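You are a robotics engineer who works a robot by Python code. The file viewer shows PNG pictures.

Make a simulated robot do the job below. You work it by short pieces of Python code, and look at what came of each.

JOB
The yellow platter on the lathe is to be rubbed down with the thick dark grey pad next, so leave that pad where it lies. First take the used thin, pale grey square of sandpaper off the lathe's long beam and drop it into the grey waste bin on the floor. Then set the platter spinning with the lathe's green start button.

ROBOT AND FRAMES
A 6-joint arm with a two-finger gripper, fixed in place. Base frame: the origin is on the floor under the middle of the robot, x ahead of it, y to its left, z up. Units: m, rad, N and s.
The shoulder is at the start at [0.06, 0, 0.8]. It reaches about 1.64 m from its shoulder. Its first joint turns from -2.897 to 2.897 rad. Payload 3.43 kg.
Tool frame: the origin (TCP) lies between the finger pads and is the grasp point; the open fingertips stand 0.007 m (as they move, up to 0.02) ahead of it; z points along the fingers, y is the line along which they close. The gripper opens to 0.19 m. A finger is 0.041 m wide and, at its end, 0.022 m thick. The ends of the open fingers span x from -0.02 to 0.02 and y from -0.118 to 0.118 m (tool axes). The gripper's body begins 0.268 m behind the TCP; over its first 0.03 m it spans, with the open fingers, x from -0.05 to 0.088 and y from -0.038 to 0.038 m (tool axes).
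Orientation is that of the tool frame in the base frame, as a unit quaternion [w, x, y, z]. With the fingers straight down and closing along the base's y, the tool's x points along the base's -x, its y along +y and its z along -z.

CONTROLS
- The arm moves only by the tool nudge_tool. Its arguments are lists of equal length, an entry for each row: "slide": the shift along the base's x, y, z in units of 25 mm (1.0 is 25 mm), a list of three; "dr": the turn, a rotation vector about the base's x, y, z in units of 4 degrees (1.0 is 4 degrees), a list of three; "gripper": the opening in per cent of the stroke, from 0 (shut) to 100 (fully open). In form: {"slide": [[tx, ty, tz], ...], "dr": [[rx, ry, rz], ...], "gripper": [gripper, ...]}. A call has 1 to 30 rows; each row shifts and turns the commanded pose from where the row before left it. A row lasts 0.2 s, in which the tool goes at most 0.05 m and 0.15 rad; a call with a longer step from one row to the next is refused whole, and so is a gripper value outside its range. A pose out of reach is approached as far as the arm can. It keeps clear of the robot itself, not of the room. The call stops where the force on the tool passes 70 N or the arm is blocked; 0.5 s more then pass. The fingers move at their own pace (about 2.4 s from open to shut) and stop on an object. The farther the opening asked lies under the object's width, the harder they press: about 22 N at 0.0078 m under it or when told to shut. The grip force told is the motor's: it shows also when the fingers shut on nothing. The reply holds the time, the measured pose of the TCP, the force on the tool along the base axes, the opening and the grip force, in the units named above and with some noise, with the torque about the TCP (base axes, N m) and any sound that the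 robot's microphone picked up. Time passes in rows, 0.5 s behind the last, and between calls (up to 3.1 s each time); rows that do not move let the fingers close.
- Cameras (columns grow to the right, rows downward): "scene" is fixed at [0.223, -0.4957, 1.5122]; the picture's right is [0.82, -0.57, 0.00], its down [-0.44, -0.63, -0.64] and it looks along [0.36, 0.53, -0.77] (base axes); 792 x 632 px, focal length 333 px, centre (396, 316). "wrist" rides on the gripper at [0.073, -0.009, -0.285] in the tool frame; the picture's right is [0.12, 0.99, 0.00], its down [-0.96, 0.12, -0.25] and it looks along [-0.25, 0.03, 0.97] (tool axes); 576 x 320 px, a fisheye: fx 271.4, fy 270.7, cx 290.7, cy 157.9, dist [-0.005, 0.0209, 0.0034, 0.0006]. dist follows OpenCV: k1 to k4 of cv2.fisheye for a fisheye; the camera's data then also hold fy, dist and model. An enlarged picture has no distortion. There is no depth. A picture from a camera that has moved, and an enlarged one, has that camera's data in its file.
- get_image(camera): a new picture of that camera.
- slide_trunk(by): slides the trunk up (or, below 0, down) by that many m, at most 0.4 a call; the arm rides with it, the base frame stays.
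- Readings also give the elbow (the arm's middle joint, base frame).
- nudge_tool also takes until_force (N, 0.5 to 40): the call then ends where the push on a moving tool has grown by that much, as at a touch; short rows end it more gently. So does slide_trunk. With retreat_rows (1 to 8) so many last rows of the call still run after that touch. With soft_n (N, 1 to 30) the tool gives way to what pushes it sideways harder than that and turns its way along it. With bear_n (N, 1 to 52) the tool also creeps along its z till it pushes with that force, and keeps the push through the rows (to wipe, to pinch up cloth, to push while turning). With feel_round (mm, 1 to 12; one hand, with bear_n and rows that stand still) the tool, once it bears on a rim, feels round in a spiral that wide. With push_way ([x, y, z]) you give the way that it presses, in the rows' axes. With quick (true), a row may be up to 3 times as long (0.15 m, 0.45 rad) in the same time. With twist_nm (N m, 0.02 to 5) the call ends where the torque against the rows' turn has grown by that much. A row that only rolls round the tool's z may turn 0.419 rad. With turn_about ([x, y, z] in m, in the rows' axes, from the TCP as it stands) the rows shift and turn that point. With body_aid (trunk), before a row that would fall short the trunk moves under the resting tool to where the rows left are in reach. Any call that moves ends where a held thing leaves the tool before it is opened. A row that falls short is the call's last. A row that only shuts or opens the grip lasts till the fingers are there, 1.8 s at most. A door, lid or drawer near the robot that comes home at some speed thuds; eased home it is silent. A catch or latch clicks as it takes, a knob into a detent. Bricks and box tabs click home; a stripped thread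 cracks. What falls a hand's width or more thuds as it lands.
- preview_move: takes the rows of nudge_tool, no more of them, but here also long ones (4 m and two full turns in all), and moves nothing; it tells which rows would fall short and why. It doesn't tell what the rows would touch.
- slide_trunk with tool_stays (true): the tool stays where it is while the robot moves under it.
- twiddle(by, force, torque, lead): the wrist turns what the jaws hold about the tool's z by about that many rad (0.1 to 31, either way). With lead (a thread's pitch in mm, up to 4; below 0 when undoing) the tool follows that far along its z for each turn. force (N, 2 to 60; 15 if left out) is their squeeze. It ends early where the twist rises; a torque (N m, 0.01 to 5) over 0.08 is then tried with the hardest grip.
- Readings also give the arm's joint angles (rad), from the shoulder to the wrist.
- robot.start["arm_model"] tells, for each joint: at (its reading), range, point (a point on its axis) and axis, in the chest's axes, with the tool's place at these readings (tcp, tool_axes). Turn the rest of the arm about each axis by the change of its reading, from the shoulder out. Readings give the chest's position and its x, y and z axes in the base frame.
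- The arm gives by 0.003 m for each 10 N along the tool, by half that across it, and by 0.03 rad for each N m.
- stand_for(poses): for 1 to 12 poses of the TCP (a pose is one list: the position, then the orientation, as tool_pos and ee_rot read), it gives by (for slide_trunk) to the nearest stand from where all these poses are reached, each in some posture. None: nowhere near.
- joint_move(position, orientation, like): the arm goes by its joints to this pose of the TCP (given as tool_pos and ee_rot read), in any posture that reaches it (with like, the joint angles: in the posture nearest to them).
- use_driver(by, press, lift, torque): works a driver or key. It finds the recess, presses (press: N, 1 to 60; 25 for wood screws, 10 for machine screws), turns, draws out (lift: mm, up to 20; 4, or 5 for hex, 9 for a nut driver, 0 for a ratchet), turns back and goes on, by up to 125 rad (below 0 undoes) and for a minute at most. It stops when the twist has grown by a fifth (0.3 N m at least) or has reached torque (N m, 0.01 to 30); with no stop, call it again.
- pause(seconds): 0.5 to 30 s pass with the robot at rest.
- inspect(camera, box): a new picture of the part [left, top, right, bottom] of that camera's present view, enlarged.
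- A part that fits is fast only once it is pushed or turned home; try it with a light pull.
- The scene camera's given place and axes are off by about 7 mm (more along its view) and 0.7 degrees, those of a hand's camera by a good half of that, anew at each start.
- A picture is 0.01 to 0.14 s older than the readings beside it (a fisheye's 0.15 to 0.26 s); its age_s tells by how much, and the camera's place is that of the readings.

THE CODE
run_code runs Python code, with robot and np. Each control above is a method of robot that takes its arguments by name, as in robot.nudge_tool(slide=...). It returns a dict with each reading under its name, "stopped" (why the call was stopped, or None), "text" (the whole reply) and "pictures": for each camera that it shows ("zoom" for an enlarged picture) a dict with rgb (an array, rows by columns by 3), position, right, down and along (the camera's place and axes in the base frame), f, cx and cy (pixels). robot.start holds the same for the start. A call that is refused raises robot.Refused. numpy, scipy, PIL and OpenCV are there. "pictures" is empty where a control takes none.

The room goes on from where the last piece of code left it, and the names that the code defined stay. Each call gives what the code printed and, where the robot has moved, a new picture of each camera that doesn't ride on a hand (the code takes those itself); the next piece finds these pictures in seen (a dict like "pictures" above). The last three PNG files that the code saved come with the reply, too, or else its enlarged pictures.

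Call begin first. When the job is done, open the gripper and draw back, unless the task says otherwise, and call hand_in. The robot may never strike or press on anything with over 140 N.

Request:
begin()

```text
The code runs in /workdir/runs/start0.
clock: 0.0
tool_pos: [0.6728, -0.2579, 1.2255]
ee_rot: [0.0, 0.0, 1.0, 0.001]
ft_force: [0.4, 1.5, -0.2]
moment: [-0.02, 0.05, 0.0]
width: 0.1901
gripper_force: 0.0
joint angles: [0.398, 0.18, 0.0, 1.182, 0.0, 1.78, -0.398]
elbow: [0.2178, -0.0684, 1.4865]
trunk travel left (down, up): [-0.175, 0.065]
chest position: [0.0012, -0.0002, 0.7991]
chest axes: [[1.0, 0.0, -0.0001], [0.0, 1.0, 0.0], [0.0001, 0.0, 1.0]]
at 0 s; pictures: scene
```

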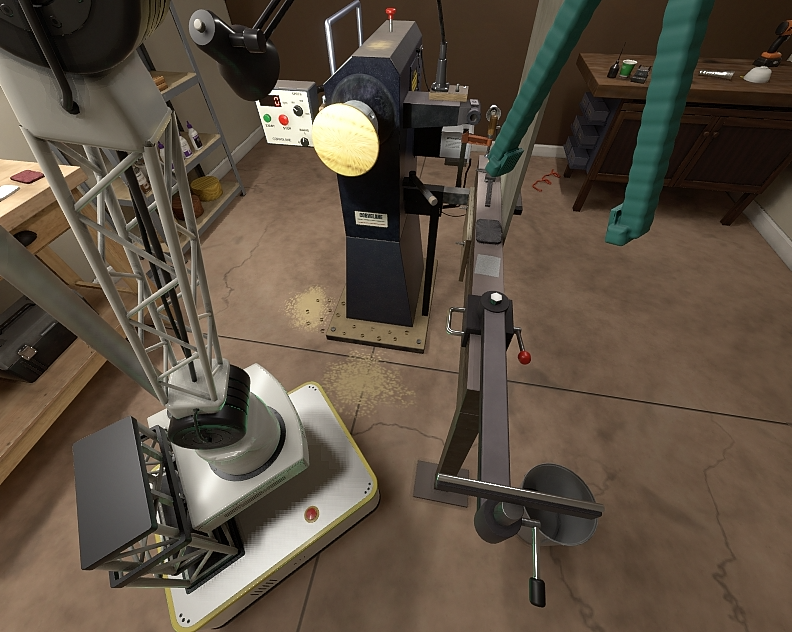

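```python
from PIL import Image
import json
def save(p,name):
    Image.fromarray(p['rgb']).save(name)
print({k:v for k,v in robot.start.items() if k not in('pictures',)})
r=robot.get_image(camera='wrist'); p=r['pictures']['wrist']; save(p,'w.png'); print({k:v for k,v in p.items() if k!='rgb'})
r=robot.inspect(camera='scene',box=[420,170,560,330]); p=r['pictures']['zoom']; save(p,'z1.png'); print({k:v for k,v in p.items() if k!='rgb'})
r=robot.inspect(camera='scene',box=[240,60,400,190]); p=r['pictures']['zoom']; save(p,'z2.png')
print({k:v for k,v in robot.start['pictures']['scene'].items() if k!='rgb'})
```

```text
{'stopped': None, 'text': 'clock: 0.0\ntool_pos: [0.6728, -0.2579, 1.2255]\nee_rot: [0.0, 0.0, 1.0, 0.001]\nft_force: [0.4, 1.5, -0.2]\nmoment: [-0.02, 0.05, 0.0]\nwidth: 0.1901\ngripper_force: 0.0\njoint angles: [0.398, 0.18, 0.0, 1.182, 0.0, 1.78, -0.398]\nelbow: [0.2178, -0.0684, 1.4865]\ntrunk travel left (down, up): [-0.175, 0.065]\nchest position: [0.0012, -0.0002, 0.7991]\nchest axes: [[1.0, 0.0, -0.0001], [0.0, 1.0, 0.0], [0.0001, 0.0, 1.0]]', 'clock': 0.0, 'tool_pos': [0.6728, -0.2579, 1.2255], 'ee_rot': [0.0, 0.0, 1.0, 0.001], 'ft_force': [0.4, 1.5, -0.2], 'moment': [-0.02, 0.05, 0.0], 'width': 0.1901, 'gripper_force': 0.0, 'joint angles': [0.398, 0.18, 0.0, 1.182, 0.0, 1.78, -0.398], 'elbow': [0.2178, -0.0684, 1.4865], 'trunk travel left (down, up)': [-0.175, 0.065], 'chest position': [0.0012, -0.0002, 0.7991], 'chest axes': [[1.0, 0.0, -0.0001], [0.0, 1.0, 0.0], [0.0001, 0.0, 1.0]], 'arm_model': {'at': [0.39828, 0.17925, 0.0, 1.18124, 0.0, 1.78093, -0.39811], 'range': [[-2.86234, 2.86234], [-1.46608, 2.05949], [0.0, 0.0], [0.03491, 2.56563], [-2.86234, 2.86234], [-2.00713, 2.00713], [-3.00197, 3.00197]], 'point': [[0.06, 0.0, -0.2143], [0.06, 0.0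, 0.0001], [0.0948, -0.0146, 0.209], [0.2194, -0.067, 0.6879], [0.3581, -0.1254, 0.7686], [0.6721, -0.2575, 0.8414], [0.6721, -0.2575, 0.7714]], 'axis': [[0.0001, 0.0, -1.0], [0.3878, 0.9217, 0.0], [0.0, 0.0, 0.0], [0.3878, 0.9217, 0.0], [0.9014, -0.3792, 0.2087], [0.3878, 0.9217, -0.0001], [0.0, -0.0001, -1.0]], 'slides': [False, False, False, False, False, False, False], 'tcp': [0.6722, -0.2576, 0.4264], 'tool_axes': [[-1.0, 0.0001, 0.0], [0.0001, 1.0, -0.0001], [0.0, -0.0001, -1.0]]}}
{'position': array([ 0.5997, -0.2665,  1.5107]), 'right': array([-1.187e-01,  9.929e-01,  1.000e-04]), 'down': array([0.9619, 0.115 , 0.2478]), 'along': array([ 0.2461,  0.0295, -0.9688]), 'f': 271.4, 'cx': 290.7, 'cy': 157.9, 'fy': 270.7, 'dist': array([-0.005 ,  0.0209,  0.0034,  0.0006]), 'model': 'fisheye', 'age_s': 0.18}
{'position': array([ 0.223 , -0.4957,  1.5122]), 'right': array([ 0.8226, -0.5686,  0.    ]), 'down': array([-0.4371, -0.6324, -0.6395]), 'along': array([ 0.3636,  0.5261, -0.7688]), 'f': 1315.8, 'cx': 24.7, 'cy': 576.7, 'age_s': 0.03}
{'position': array([ 0.223 , -0.4957,  1.5122]), 'right': array([ 0.8226, -0.5686,  0.    ]), 'down': array([-0.4371, -0.6324, -0.6395]), 'along': array([ 0.3636,  0.5261, -0.7688]), 'f': 333.1, 'cx': 396.0, 'cy': 316.0, 'age_s': 0.03}
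at 0 s; pictures: w.png, z1.png, z2.png
```

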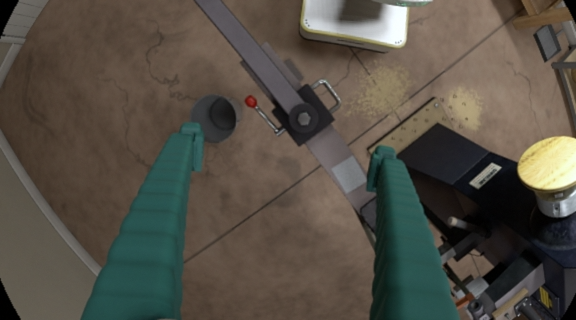

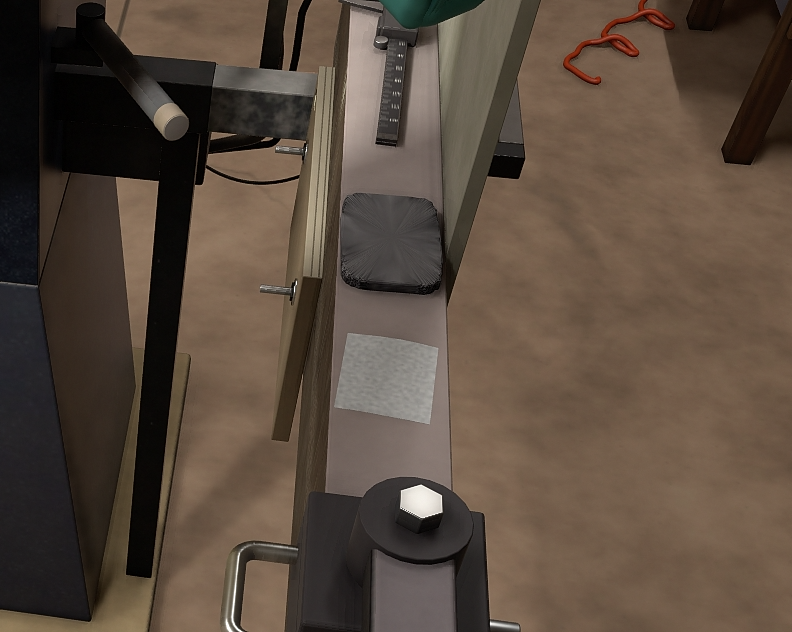

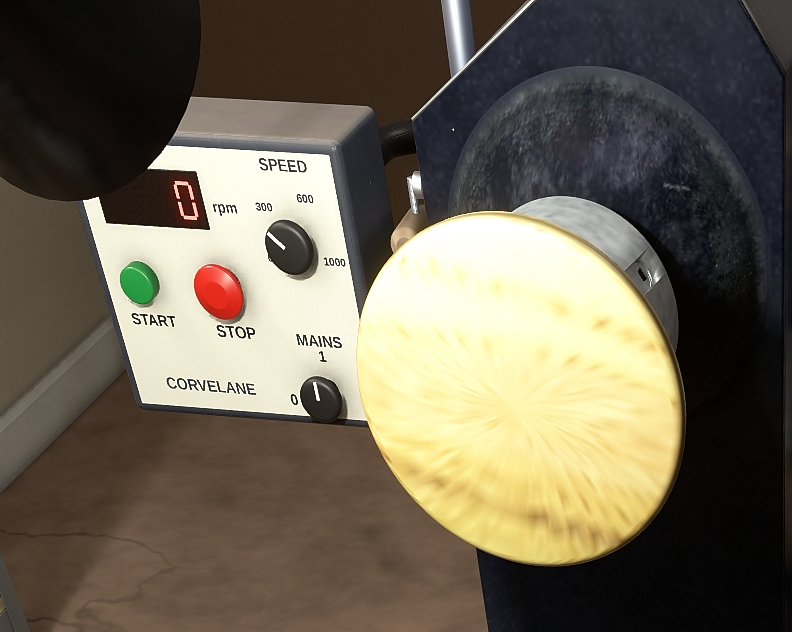

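```python
import cv2
from scipy.spatial.transform import Rotation as R
np.set_printoptions(precision=4,suppress=True)
def ray(p,u,v):
    if p.get('model')=='fisheye':
        K=np.array([[p['f'],0,p['cx']],[0,p['fy'],p['cy']],[0,0,1.]])
        x,y=cv2.fisheye.undistortPoints(np.array([[[u,v]]],float),K,np.array(p['dist'],float))[0,0]
    else:
        x=(u-p['cx'])/p['f']; y=(v-p['cy'])/p.get('fy',p['f'])
    d=np.array(p['right'])*x+np.array(p['down'])*y+np.array(p['along'])
    return np.array(p['position'],float),d/np.linalg.norm(d)
def tri(*rs):
    A=np.zeros((3,3));b=np.zeros(3)
    for o,d in rs:
        M=np.eye(3)-np.outer(d,d);A+=M;b+=M@o
    X=np.linalg.solve(A,b)
    return X,[round(float(np.linalg.norm(np.cross(X-o,d))),4) for o,d in rs]
def onz(r,z):
    o,d=r;return o+d*(z-o[2])/d[2]
def proj(p,X):
    d=np.array(X)-p['position'];c=np.array([d@p['right'],d@p['down'],d@p['along']])
    if p.get('model')=='fisheye':
        K=np.array([[p['f'],0,p['cx']],[0,p['fy'],p['cy']],[0,0,1.]])
        return cv2.fisheye.projectPoints(c.reshape(1,1,3),np.zeros(3),np.zeros(3),K,np.array(p['dist'],float))[0][0,0]
    return np.array([p['cx']+p['f']*c[0]/c[2],p['cy']+p['f']*c[1]/c[2]])
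S0=robot.start['pictures']['scene']
W0=robot.get_image(camera='wrist')['pictures']['wrist']
Z1=robot.inspect(camera='scene',box=[420,170,560,330])['pictures']['zoom']
Zw=robot.inspect(camera='wrist',box=[280,90,420,240])['pictures']['zoom'];save(Zw,'zw.png')
print('paper',tri(ray(S0,488,265),ray(W0,347,174)))
print('bolt',tri(ray(S0,496,297),ray(W0,304,119)))
print('red',tri(ray(S0,524,357),ray(W0,251,101)))
print('platter',tri(ray(S0,345,140),ray(W0,551,163)))
print('bin',tri(ray(S0,560,503),ray(W0,214,118)))
Zb=robot.inspect(camera='scene',box=[440,430,640,620])['pictures']['zoom'];save(Zb,'zb.png')
Zbw=robot.inspect(camera='wrist',box=[160,60,300,170])['pictures']['zoom'];save(Zbw,'zbw.png')
```

```text
paper (array([ 0.7554, -0.1238,  0.9712]), [0.0043, 0.0043])
bolt (array([ 0.648 , -0.2354,  1.0232]), [0.0013, 0.0013])
red (array([ 0.631 , -0.3449,  0.9589]), [0.001, 0.001])
platter (array([0.6381, 0.3225, 1.1249]), [0.0154, 0.0154])
bin (array([ 0.7606, -0.5999,  0.3402]), [0.0103, 0.0103])
at 0 s; pictures: zw.png, zb.png, zbw.png
```

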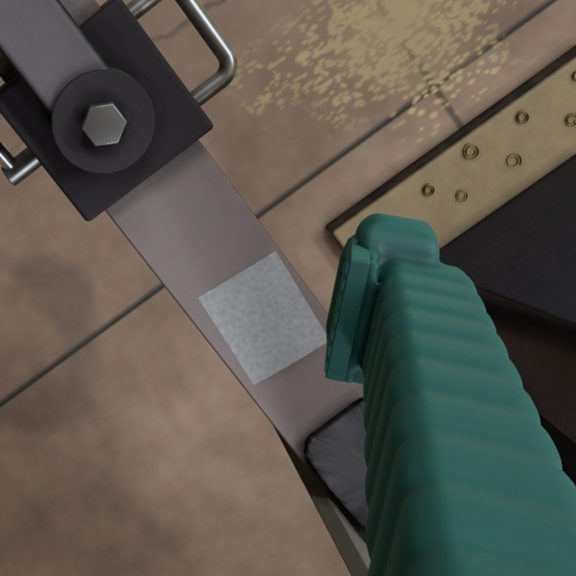

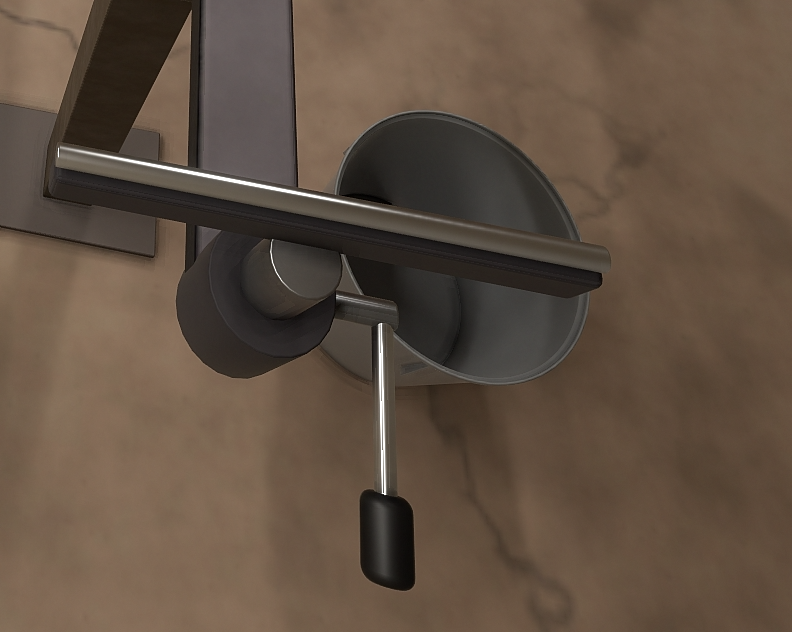

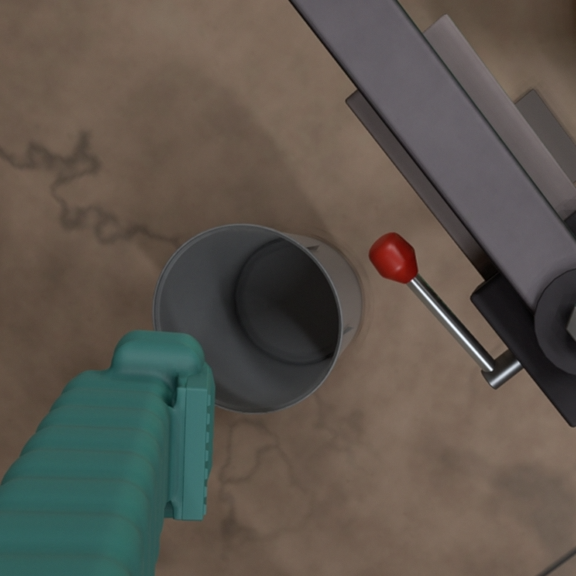

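```python
for a,b in [((335,407),(277,251)),((431,424),(199,298)),((438,347),(254,384))]:
    print(tri(ray(Z1,*a),ray(Zw,*b)))
print('bolt',tri(ray(Z1,421,499),ray(Zw,105,124)))
Z3=robot.inspect(camera='scene',box=[455,210,525,290])['pictures']['zoom'];save(Z3,'z3.png')
Z4=robot.inspect(camera='wrist',box=[315,145,380,210])['pictures']['zoom'];save(Z4,'z4.png')
Z5=robot.inspect(camera='scene',box=[400,20,600,220])['pictures']['zoom'];save(Z5,'z5.png')
```

```text
(array([ 0.7178, -0.1162,  0.9599]), [0.0018, 0.0018])
(array([ 0.7531, -0.1601,  0.9616]), [0.0006, 0.0006])
(array([ 0.802 , -0.1179,  0.968 ]), [0.0015, 0.0015])
bolt (array([ 0.6478, -0.2352,  1.0253]), [0.0009, 0.0009])
at 0 s; pictures: z3.png, z4.png, z5.png
```

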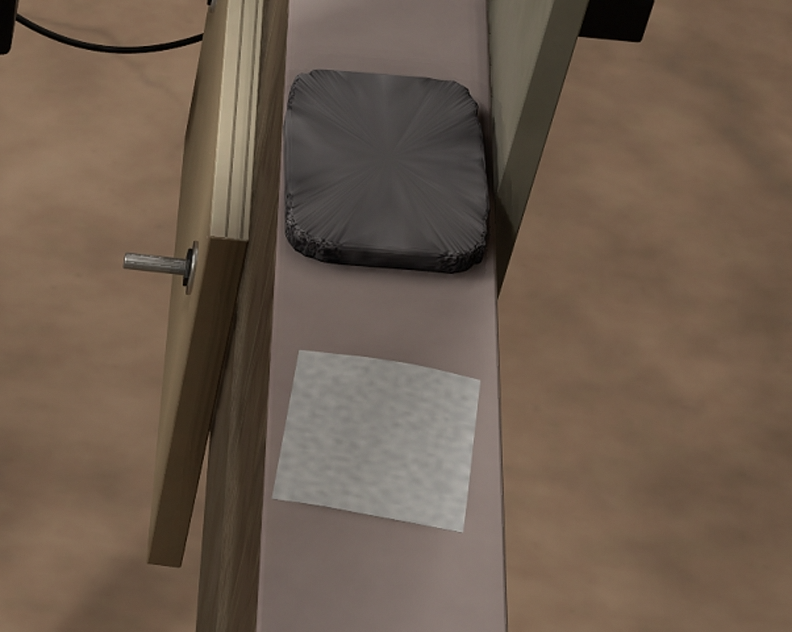

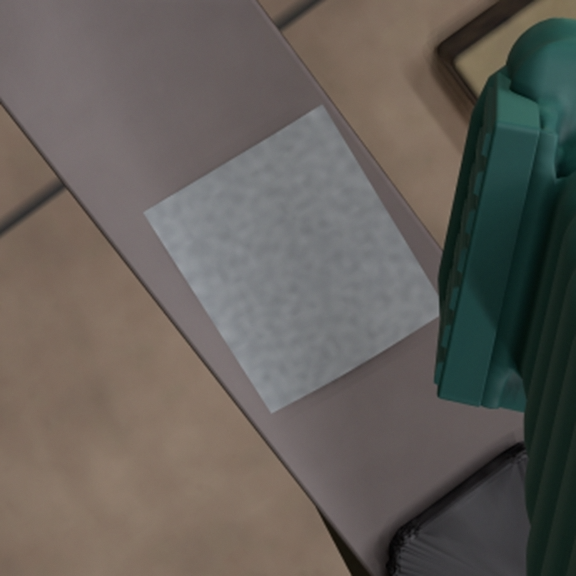

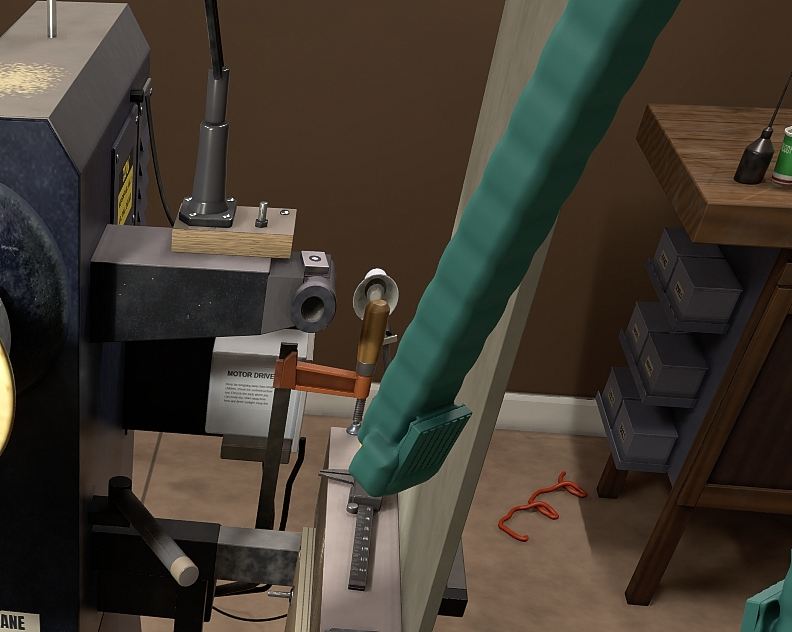

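```python
st=dict(last=robot.start,g=100)
def q2R(q): return R.from_quat([q[1],q[2],q[3],q[0]])
def R2q(r):
    x,y,z,w=r.as_quat(); return [float(w),float(x),float(y),float(z)]
def pose(): return np.array(st['last']['tool_pos']),q2R(st['last']['ee_rot'])
def show(r):
    print({k:r.get(k) for k in('stopped','clock','tool_pos','ee_rot','ft_force','moment','width','gripper_force','joint angles','elbow')})
    ex=[l for l in r['text'].split('\n') if not l.split(':')[0] in ('clock','tool_pos','ee_rot','ft_force','moment','width','gripper_force','joint angles','elbow','chest position','chest axes','trunk travel left (down, up)')]
    if ex: print('  >>',ex)
def rows(dp,drv,g,step=0.03,rstep=0.1,nmin=1):
    n=int(max(nmin,np.ceil(np.linalg.norm(dp)/step),np.ceil(np.linalg.norm(drv)/rstep)))
    return dict(slide=[list(map(float,np.array(dp)/n/0.025))]*n,dr=[list(map(float,np.array(drv)/n/np.radians(4)))]*n,gripper=[float(g)]*n)
def nudge(rw,**kw):
    r=robot.nudge_tool(**rw,**kw); st['last']=r; st['g']=rw['gripper'][-1]; show(r); return r
def delta(pos=None,rot=None):
    p,Rc=pose()
    dp=np.zeros(3) if pos is None else np.array(pos)-p
    dr=np.zeros(3) if rot is None else (rot*Rc.inv()).as_rotvec()
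    return dp,dr
def goto(pos=None,rot=None,g=None,step=0.03,rstep=0.1,nmin=1,**kw):
    dp,dr=delta(pos,rot)
    return nudge(rows(dp,dr,st['g'] if g is None else g,step,rstep,nmin),**kw)
def down(yaw_deg): return R.from_euler('z',yaw_deg,degrees=True)*q2R([0,0,1,0])
def wrist(name=None):
    p=robot.get_image(camera='wrist')['pictures']['wrist']
    if name: Image.fromarray(p['rgb']).resize((1152,640),Image.LANCZOS).save(name)
    return p
def zoom(cam,box,name):
    p=robot.inspect(camera=cam,box=list(map(int,box)))['pictures']['zoom'];save(p,name);return p
goto([0.70,-0.22,1.2255],down(40),g=22,nmin=10)
W1=wrist('w1.png')
```

```text
{'stopped': None, 'clock': 2.5, 'tool_pos': [0.6995, -0.2208, 1.2262], 'ee_rot': [0.0, -0.342, 0.94, -0.001], 'ft_force': [0.1, -0.5, -0.4], 'moment': [-0.02, -0.01, 0.03], 'width': 0.0423, 'gripper_force': 0.0, 'joint angles': [0.33, 0.197, 0.0, 1.155, -0.002, 1.787, -1.028], 'elbow': [0.2341, -0.0593, 1.4843]}
  >> ["joints allow a turn about the tool's z of: [4.014, -1.92]"]
at 2 s; pictures: scene, w1.png
```

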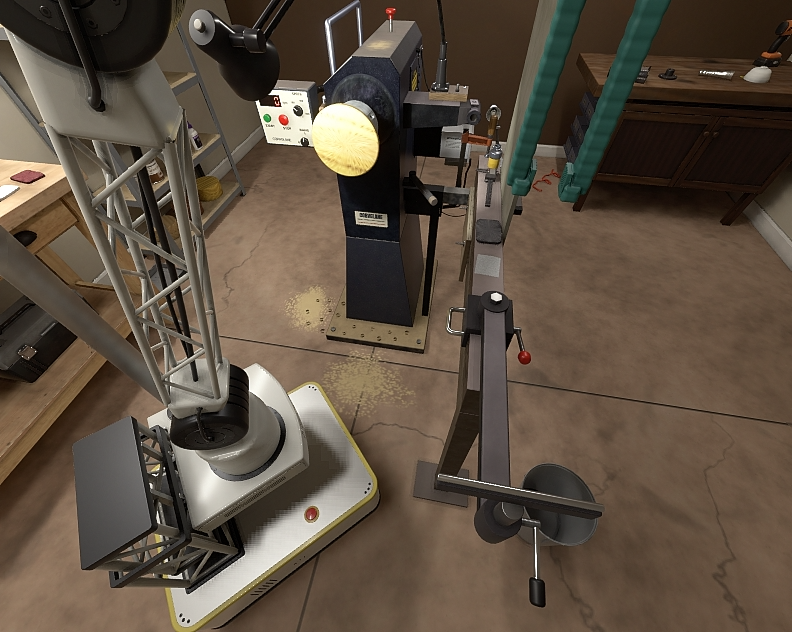

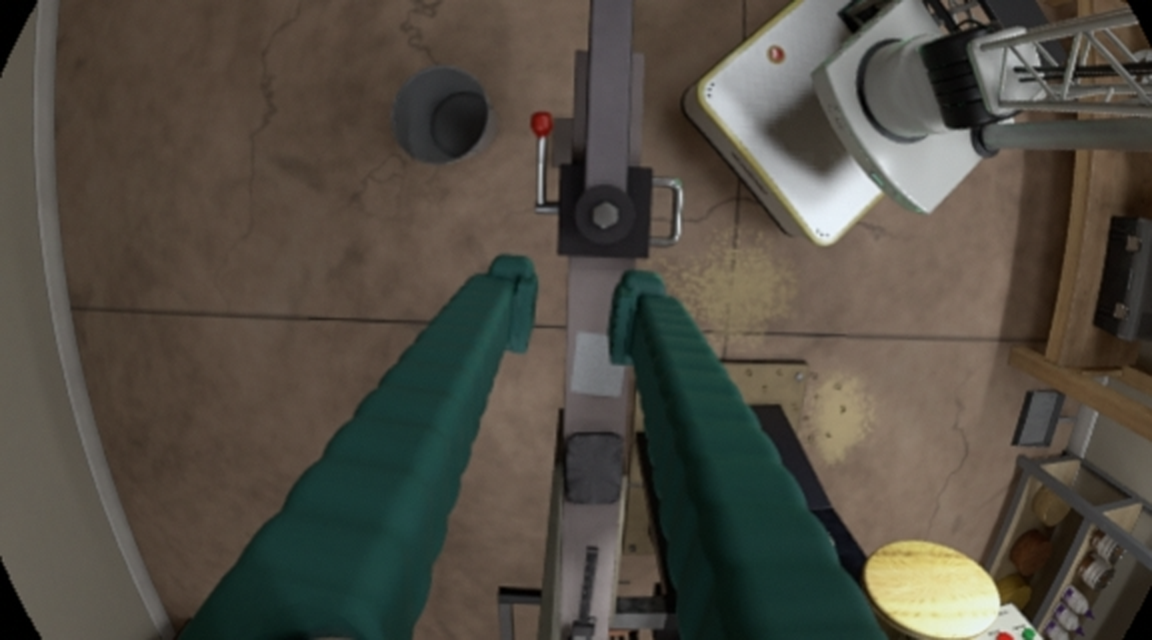

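```python
Za=zoom('wrist',[260,150,340,230],'za.png')
goto([0.758,-0.118,1.2255],down(40),nmin=6)
goto([0.758,-0.118,1.07],down(40),step=0.02)
W2=wrist('w2.png')
Zc=zoom('wrist',[240,110,340,210],'zc.png')
```

```text
{'stopped': None, 'clock': 4.2, 'tool_pos': [0.7581, -0.1215, 1.226], 'ee_rot': [-0.002, -0.342, 0.94, -0.002], 'ft_force': [-0.1, 0.6, 0.7], 'moment': [0.0, 0.0, -0.02], 'width': 0.0423, 'gripper_force': 0.1, 'joint angles': [0.168, 0.25, 0.0, 1.084, -0.005, 1.808, -0.866], 'elbow': [0.2756, -0.0393, 1.4724]}
  >> ["joints allow a turn about the tool's z of: [3.84, -2.094]"]
{'stopped': None, 'clock': 6.3, 'tool_pos': [0.7573, -0.1132, 1.0712], 'ee_rot': [0.001, -0.341, 0.94, 0.003], 'ft_force': [0.0, 0.2, 0.1], 'moment': [0.05, 0.01, 0.01], 'width': 0.0423, 'gripper_force': 0.1, 'joint angles': [0.166, 0.208, 0.0, 1.45, 0.007, 1.485, -0.864], 'elbow': [0.2459, -0.0345, 1.4833]}
  >> ["joints allow a turn about the tool's z of: [3.84, -2.094]"]
at 6 s; pictures: scene, za.png, w2.png, zc.png
```

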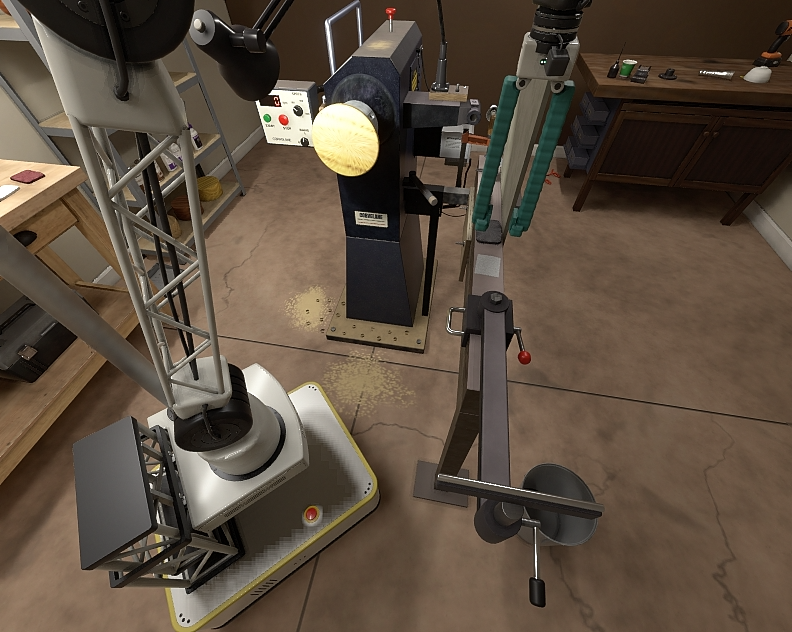

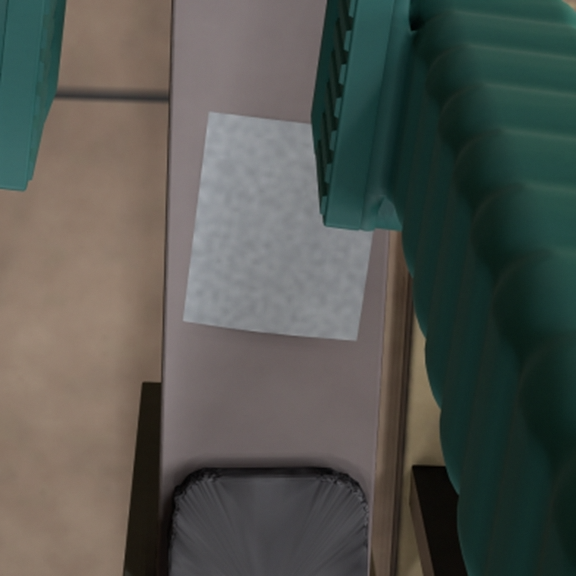

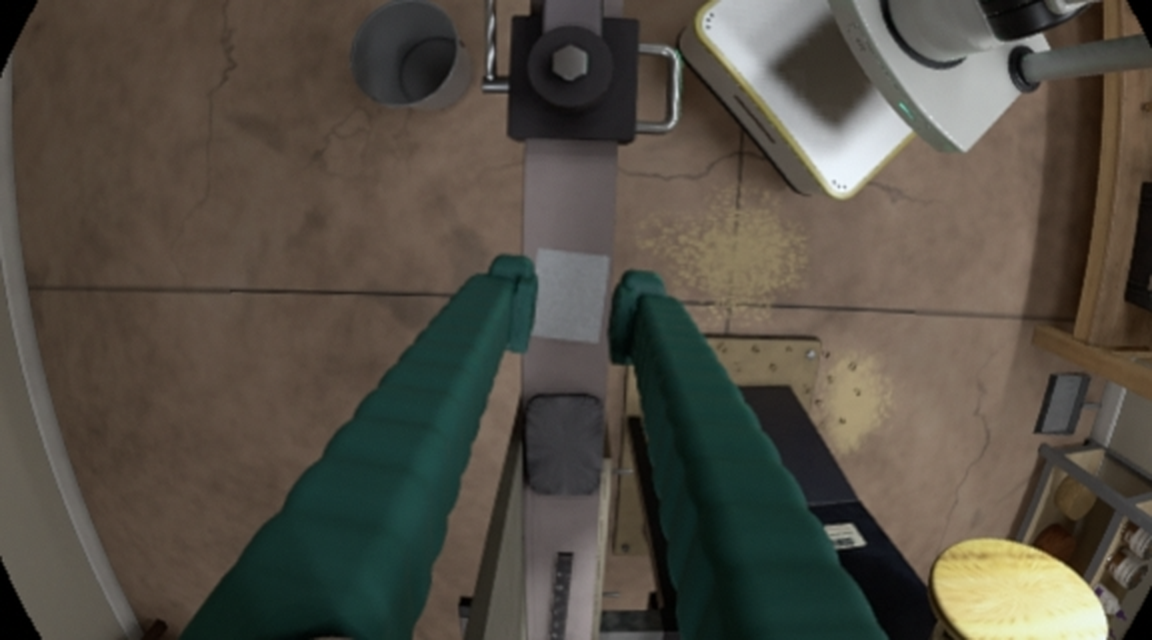

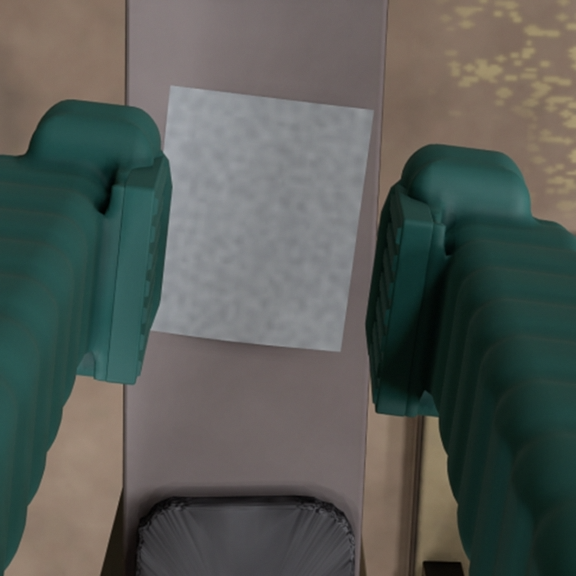

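```python
c={'A':[(Zw,199,298),(Za,209,112),(Zc,171,86),(Z3,463,532)],
   'B':[(Zw,277,251),(Zc,373,110),(Z3,273,498)],
   'C':[(Za,357,340),(Zc,340,351),(Z3,299,351)],
   'D':[(Zw,254,384),(Za,184,321),(Z3,480,380)]}
P={}
for k,v in c.items():
    P[k],e=tri(*[ray(*a) for a in v]);print(k,P[k],e)
for z in(0.955,0.965):
    print(z,[onz(ray(Zc,*a),z) for a in[(171,86),(373,110),(340,351),(151,330)]])
print(np.mean(list(P.values()),0))
print('bolt',tri(ray(W0,304,119),ray(W1,302.5,107.5),ray(W2,285,31.5)))
print('bin',tri(ray(W0,212,117),ray(W1,220,57.5),ray(W2,202,26)))
Zd=zoom('scene',[455,190,555,290],'zd.png')
```

```text
A [ 0.7623 -0.1549  0.9492] [0.0061, 0.0032, 0.0047, 0.0029]
B [ 0.7259 -0.1107  0.9488] [0.006, 0.0049, 0.0033]
C [ 0.7807 -0.0667  0.9518] [0.0038, 0.0019, 0.0046]
D [ 0.8095 -0.1149  0.9601] [0.0039, 0.0045, 0.003]
0.955 [array([ 0.7648, -0.1519,  0.955 ]), array([ 0.7304, -0.1108,  0.955 ]), array([ 0.782 , -0.0678,  0.955 ]), array([ 0.8156, -0.1078,  0.955 ])]
0.965 [array([ 0.7634, -0.1524,  0.965 ]), array([ 0.7298, -0.1123,  0.965 ]), array([ 0.7801, -0.0704,  0.965 ]), array([ 0.8129, -0.1093,  0.965 ])]
[ 0.7696 -0.1118  0.9525]
bolt (array([ 0.6552, -0.2334,  0.9746]), [0.0017, 0.0018, 0.0006])
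bin (array([ 0.7792, -0.637 ,  0.2079]), [0.0101, 0.0076, 0.0047])
at 6 s; pictures: zd.png
```

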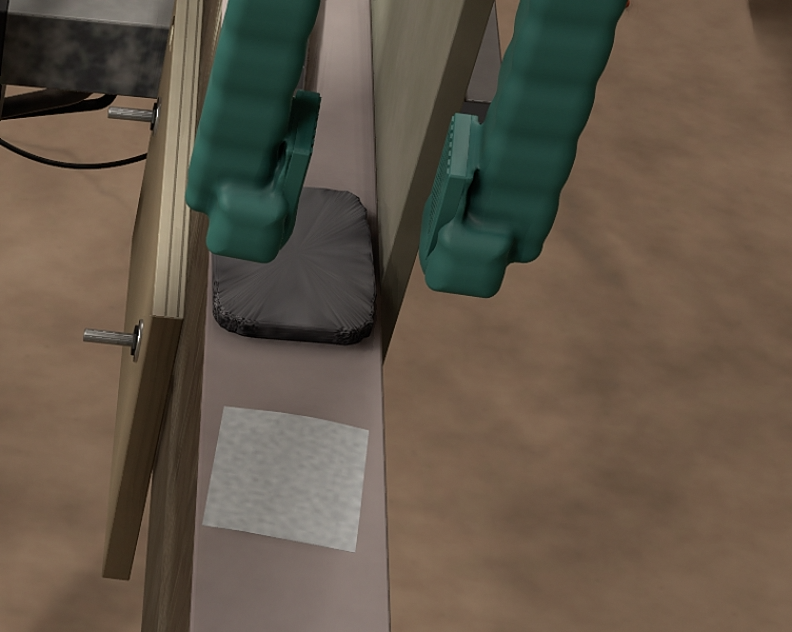

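```python
goto([0.772,-0.111,1.015],down(40),g=17,step=0.01)
r=robot.pause(seconds=0.5);st['last']=r;show(r)
Zc2=zoom('wrist',[240,110,340,210],'zc.png')
Zd2=zoom('scene',[455,215,535,285],'zd.png')
p,Rc=pose()
def mark(pic,pts,name):
    im=pic['rgb'].copy()
    for X in pts:
        u,v=proj(pic,X);cv2.circle(im,(int(round(u)),int(round(v))),3,(255,0,0),-1)
    Image.fromarray(im).save(name)
w=r['width']/2
pts=[p+Rc.apply([x,y,0.018]) for x in(-0.02,0.02) for y in(-w,w,-w-.022,w+.022)]
mark(Zc2,pts,'zc.png');mark(Zd2,pts,'zd.png')
```

```text
{'stopped': None, 'clock': 7.9, 'tool_pos': [0.7729, -0.1099, 1.0137], 'ee_rot': [0.003, -0.341, 0.94, 0.002], 'ft_force': [0.2, -0.8, 0.3], 'moment': [0.01, 0.02, -0.01], 'width': 0.0326, 'gripper_force': 0.0, 'joint angles': [0.157, 0.23, 0.0, 1.527, 0.003, 1.381, -0.853], 'elbow': [0.2656, -0.0331, 1.48]}
  >> ["joints allow a turn about the tool's z of: [3.84, -2.094]"]
{'stopped': None, 'clock': 8.4, 'tool_pos': [0.7726, -0.1101, 1.0136], 'ee_rot': [0.003, -0.341, 0.94, 0.001], 'ft_force': [0.8, 0.5, -1.1], 'moment': [-0.01, 0.02, 0.01], 'width': 0.0326, 'gripper_force': 0.1, 'joint angles': [0.157, 0.229, 0.0, 1.529, 0.003, 1.379, -0.853], 'elbow': [0.2651, -0.0354, 1.4769]}
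  >> ['mean force: [0.13, 0.25, 0.09]']
at 8 s; pictures: scene, zc.png, zd.png
```

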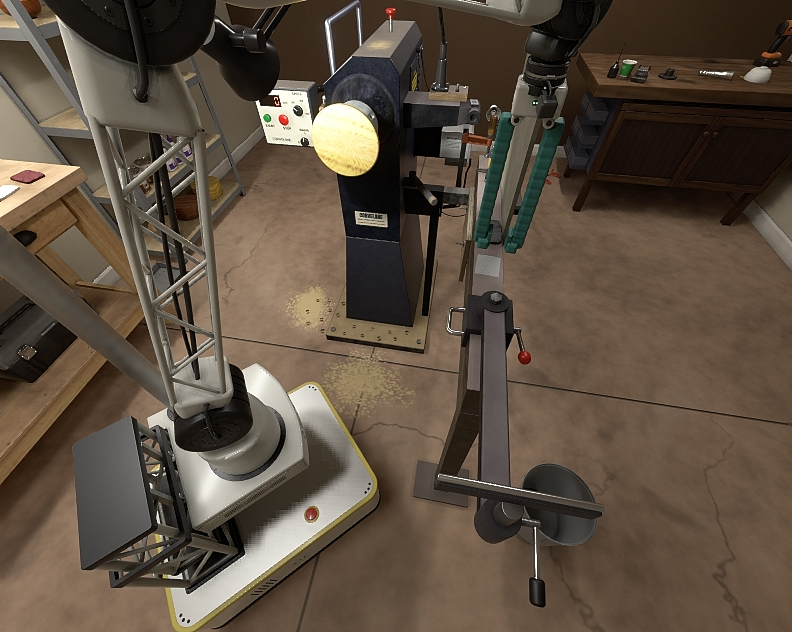

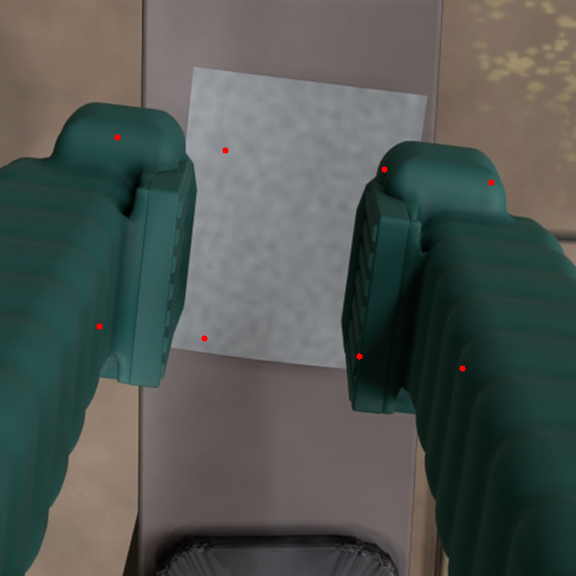

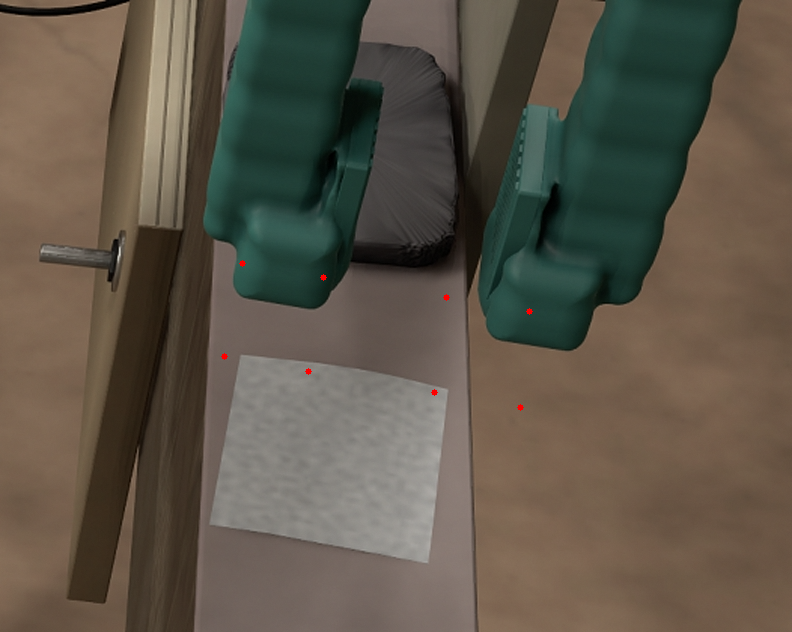

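```python
cs=[(193,68),(427,95),(388,372),(166,347)]
for z in (0.945,0.955):
    C=np.array([onz(ray(Zc2,*a),z) for a in cs]);print(z,C,Rc.inv().apply(C-p))
print('A',tri(ray(Zw,199,298),ray(Za,209,112),ray(Zc,171,86),ray(Zc2,193,68)))
C=np.array([onz(ray(Zc2,*a),0.95) for a in cs]).mean(0)
tgt=C+Rc.apply([-0.002,0.0042,0]);print(C,tgt)
goto([tgt[0],tgt[1],0.995],down(40),step=0.005)
Zc3=zoom('wrist',[240,110,340,210],'zc.png')
Zd3=zoom('scene',[455,215,535,285],'zd.png')
```

```text
0.945 [[ 0.7675 -0.1497  0.945 ]
 [ 0.732  -0.1076  0.945 ]
 [ 0.7845 -0.0634  0.945 ]
 [ 0.8198 -0.1054  0.945 ]] [[ 0.0297 -0.0271  0.0684]
 [ 0.03    0.028   0.0684]
 [-0.0386  0.0282  0.0688]
 [-0.0388 -0.0266  0.0689]]
0.955 [[ 0.7662 -0.1501  0.955 ]
 [ 0.7317 -0.1092  0.955 ]
 [ 0.7828 -0.0663  0.955 ]
 [ 0.817  -0.107   0.955 ]] [[ 0.0309 -0.0266  0.0584]
 [ 0.0312  0.0269  0.0584]
 [-0.0355  0.0271  0.0588]
 [-0.0357 -0.0261  0.0588]]
A (array([ 0.7734, -0.1479,  0.8961]), [0.0016, 0.0015, 0.0013, 0.0006])
[ 0.7752 -0.1073  0.95  ] [ 0.774  -0.1028  0.95  ]
{'stopped': None, 'clock': 9.8, 'tool_pos': [0.7731, -0.1035, 0.9942], 'ee_rot': [-0.001, -0.342, 0.94, -0.003], 'ft_force': [0.2, -0.5, 0.2], 'moment': [-0.03, 0.05, 0.0], 'width': 0.0326, 'gripper_force': 0.0, 'joint angles': [0.14, 0.236, 0.0, 1.559, -0.005, 1.347, -0.836], 'elbow': [0.2706, -0.0314, 1.4775]}
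  >> ["joints allow a turn about the tool's z of: [3.84, -2.094]"]
at 10 s; pictures: scene, zc.png, zd.png
```

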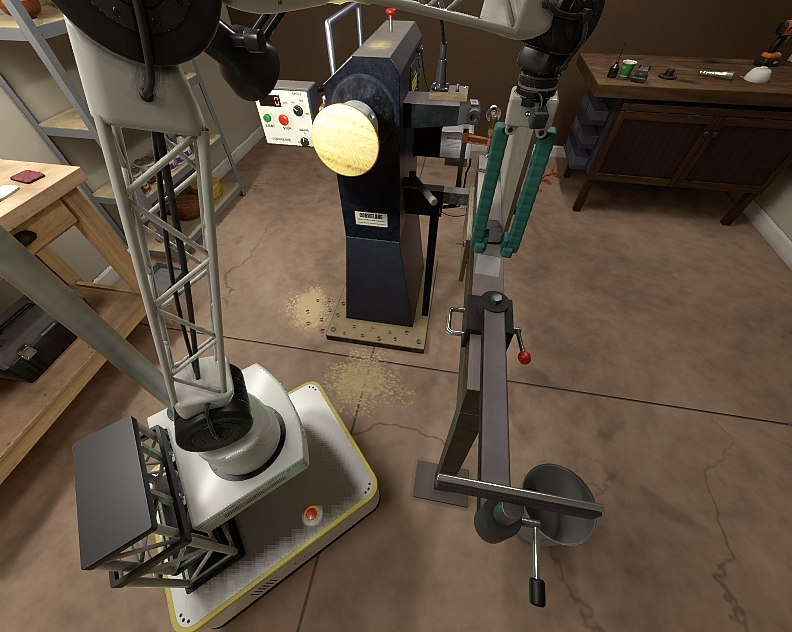

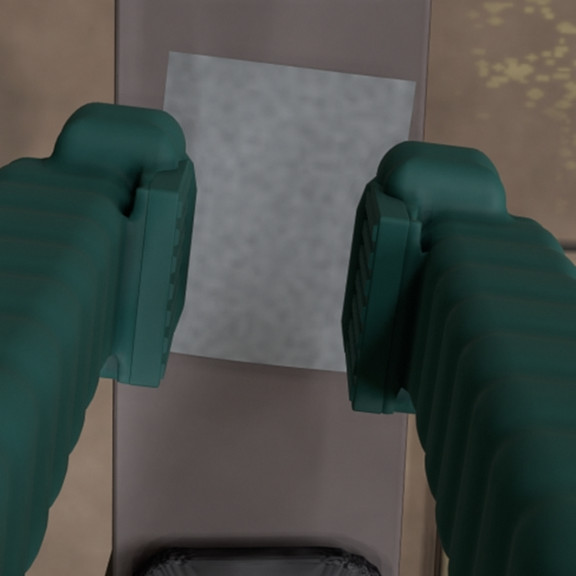

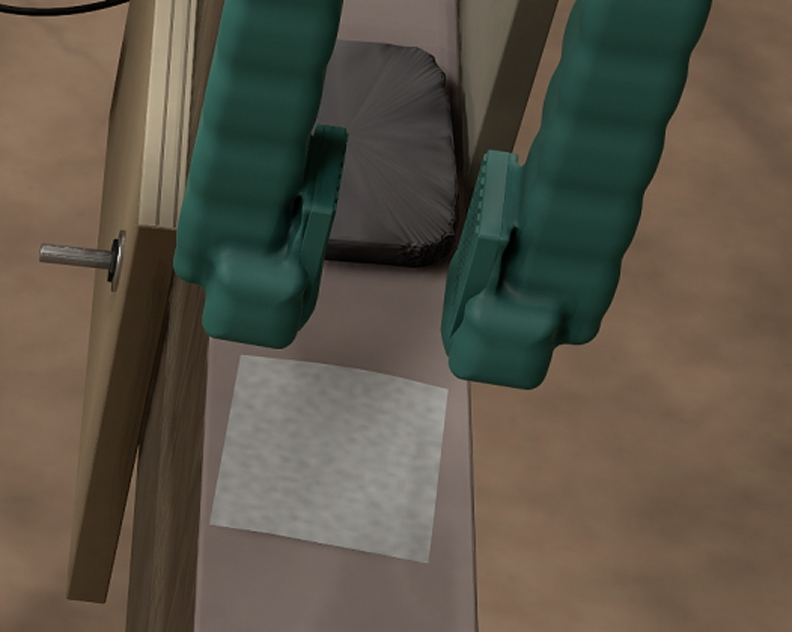

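```python
goto([0.775,-0.102,0.955],down(40),step=0.005,until_force=3)
Zc4=zoom('wrist',[240,110,340,210],'zc.png')
Zd4=zoom('scene',[455,215,535,285],'zd.png')
```

```text
{'stopped': None, 'clock': 12.0, 'tool_pos': [0.7747, -0.1027, 0.955], 'ee_rot': [0.001, -0.345, 0.938, 0.0], 'ft_force': [0.1, -0.4, -0.9], 'moment': [0.08, -0.06, 0.02], 'width': 0.0326, 'gripper_force': 0.1, 'joint angles': [0.143, 0.246, 0.0, 1.623, 0.002, 1.272, -0.848], 'elbow': [0.2783, -0.0315, 1.4722]}
  >> ["joints allow a turn about the tool's z of: [3.84, -2.094]"]
at 12 s; pictures: scene, zc.png, zd.png
```

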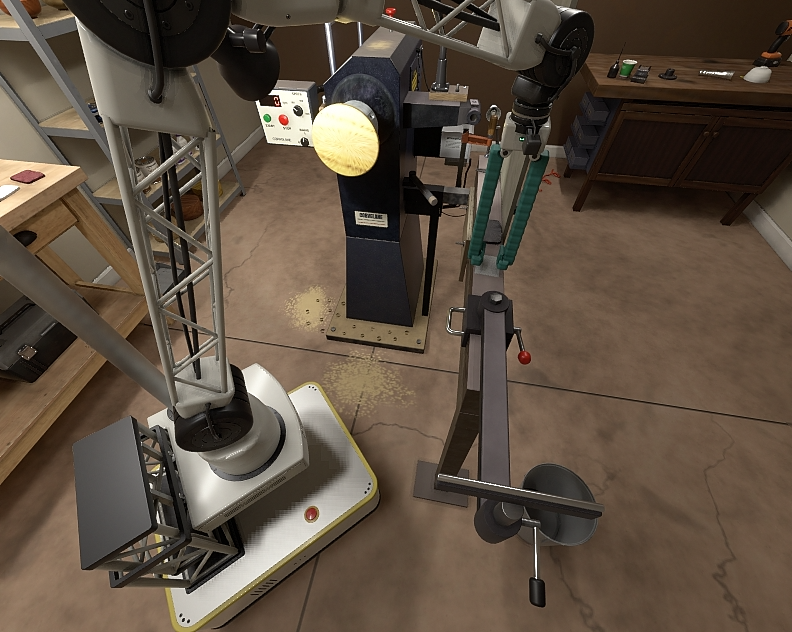

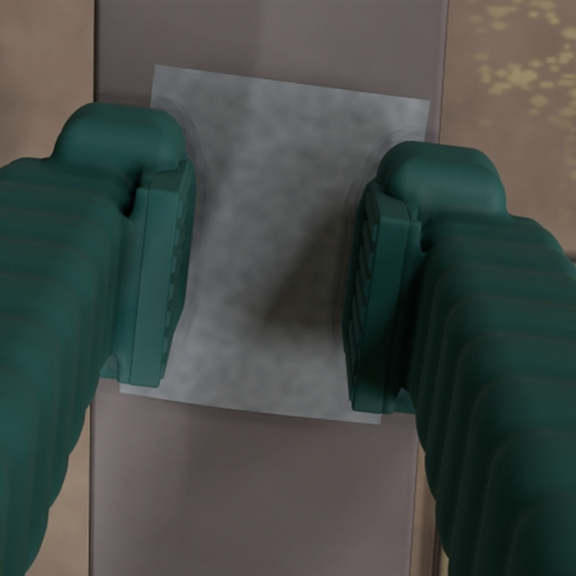

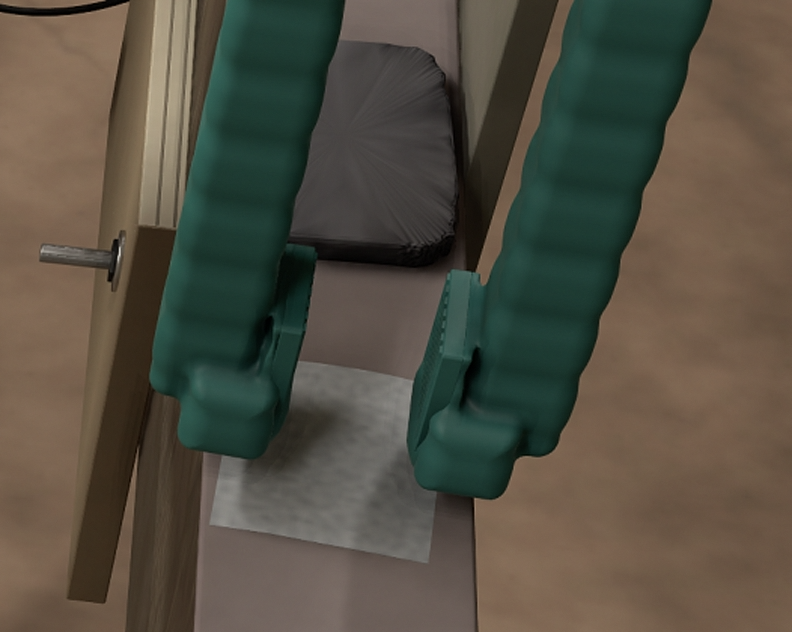

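```python
goto([0.775,-0.1025,0.915],down(40),step=0.002,until_force=3)
r=robot.pause(seconds=0.5);st['last']=r;show(r)
Zc5=zoom('wrist',[240,110,340,210],'zc.png')
Zd5=zoom('scene',[455,225,525,290],'zd.png')
```

```text
{'stopped': "stopped in row 9: the force on the tool changed by as much as was asked; the commanded pose now lies on the row's line, as far along as the tool got", 'clock': 14.2, 'tool_pos': [0.7752, -0.1013, 0.9424], 'ee_rot': [0.0, -0.342, 0.94, 0.0], 'ft_force': [0.3, -0.7, 1.0], 'moment': [-0.02, 0.01, -0.01], 'width': 0.0326, 'gripper_force': 0.4, 'joint angles': [0.143, 0.25, 0.0, 1.642, 0.002, 1.248, -0.84], 'elbow': [0.2808, -0.0326, 1.4748]}
  >> ["joints allow a turn about the tool's z of: [3.84, -2.094]", "stopped in row 9: the force on the tool changed by as much as was asked; the commanded pose now lies on the row's line, as far along as the tool got"]
{'stopped': None, 'clock': 14.7, 'tool_pos': [0.7752, -0.1013, 0.9424], 'ee_rot': [0.0, -0.342, 0.94, 0.0], 'ft_force': [0.6, -0.2, 0.9], 'moment': [0.01, -0.05, -0.01], 'width': 0.0326, 'gripper_force': 0.3, 'joint angles': [0.143, 0.25, 0.0, 1.642, 0.002, 1.248, -0.84], 'elbow': [0.2808, -0.0326, 1.4748]}
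  >> ['mean force: [-0.22, 0.61, 0.9]']
at 15 s; pictures: scene, zc.png, zd.png
```

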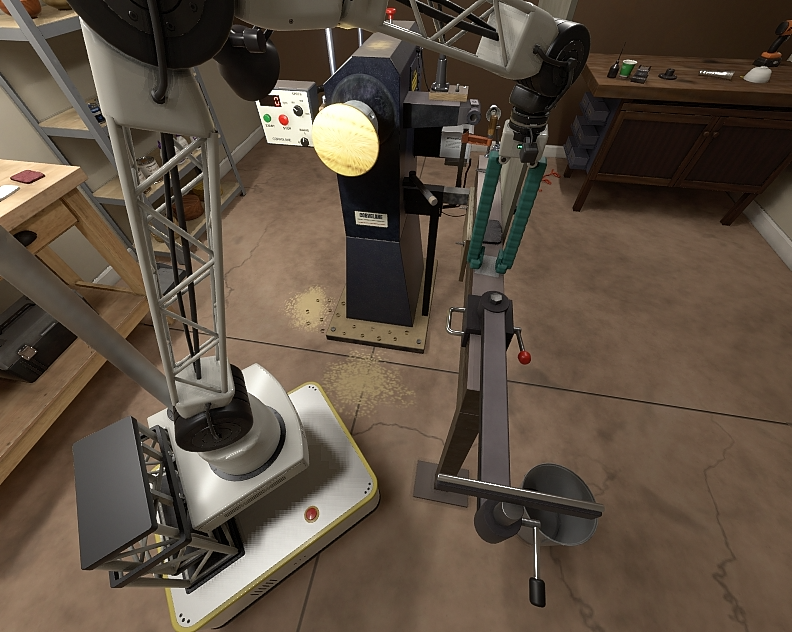

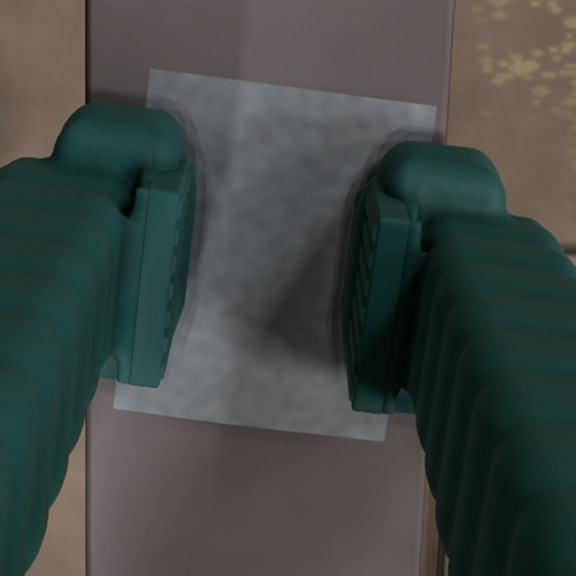

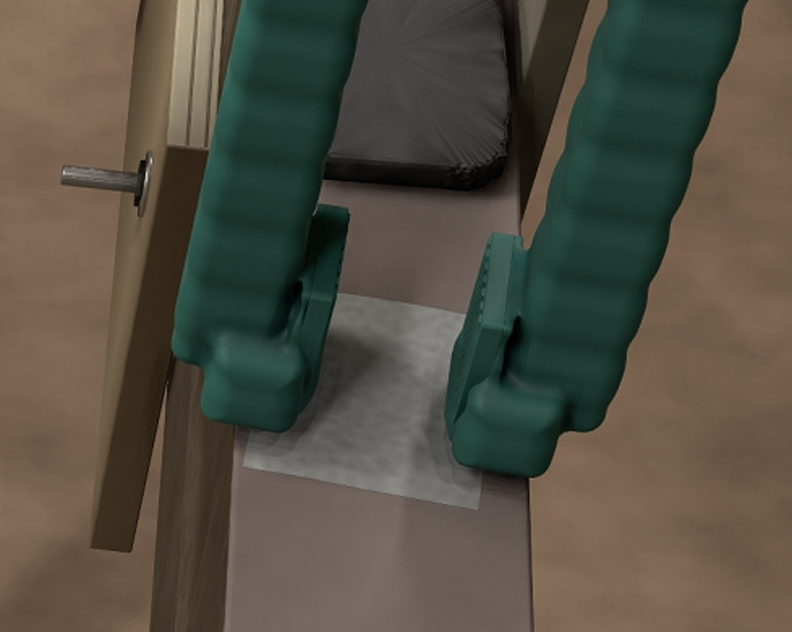

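```python
n0=6
gs=[17]*n0+[14,11,8,5,2,0,0,0,0]
r=nudge(dict(slide=[[0,0,0]]*len(gs),dr=[[0,0,0]]*len(gs),gripper=gs),bear_n=6)
Zc6=zoom('wrist',[240,110,340,210],'zc.png')
Zd6=zoom('scene',[455,225,525,290],'zd.png')
```

```text
{'stopped': None, 'clock': 24.0, 'tool_pos': [0.7765, -0.103, 0.9416], 'ee_rot': [-0.002, -0.341, 0.94, 0.004], 'ft_force': [0.5, 0.0, 5.0], 'moment': [0.09, 0.04, -0.02], 'width': 0.0019, 'gripper_force': 24.3, 'joint angles': [0.145, 0.255, 0.0, 1.635, 0.005, 1.258, -0.843], 'elbow': [0.2821, -0.033, 1.4744]}
  >> ['mean force: [-0.16, -0.13, 5.85]', "joints allow a turn about the tool's z of: [3.84, -2.094]"]
at 25 s; pictures: scene, zc.png, zd.png
```

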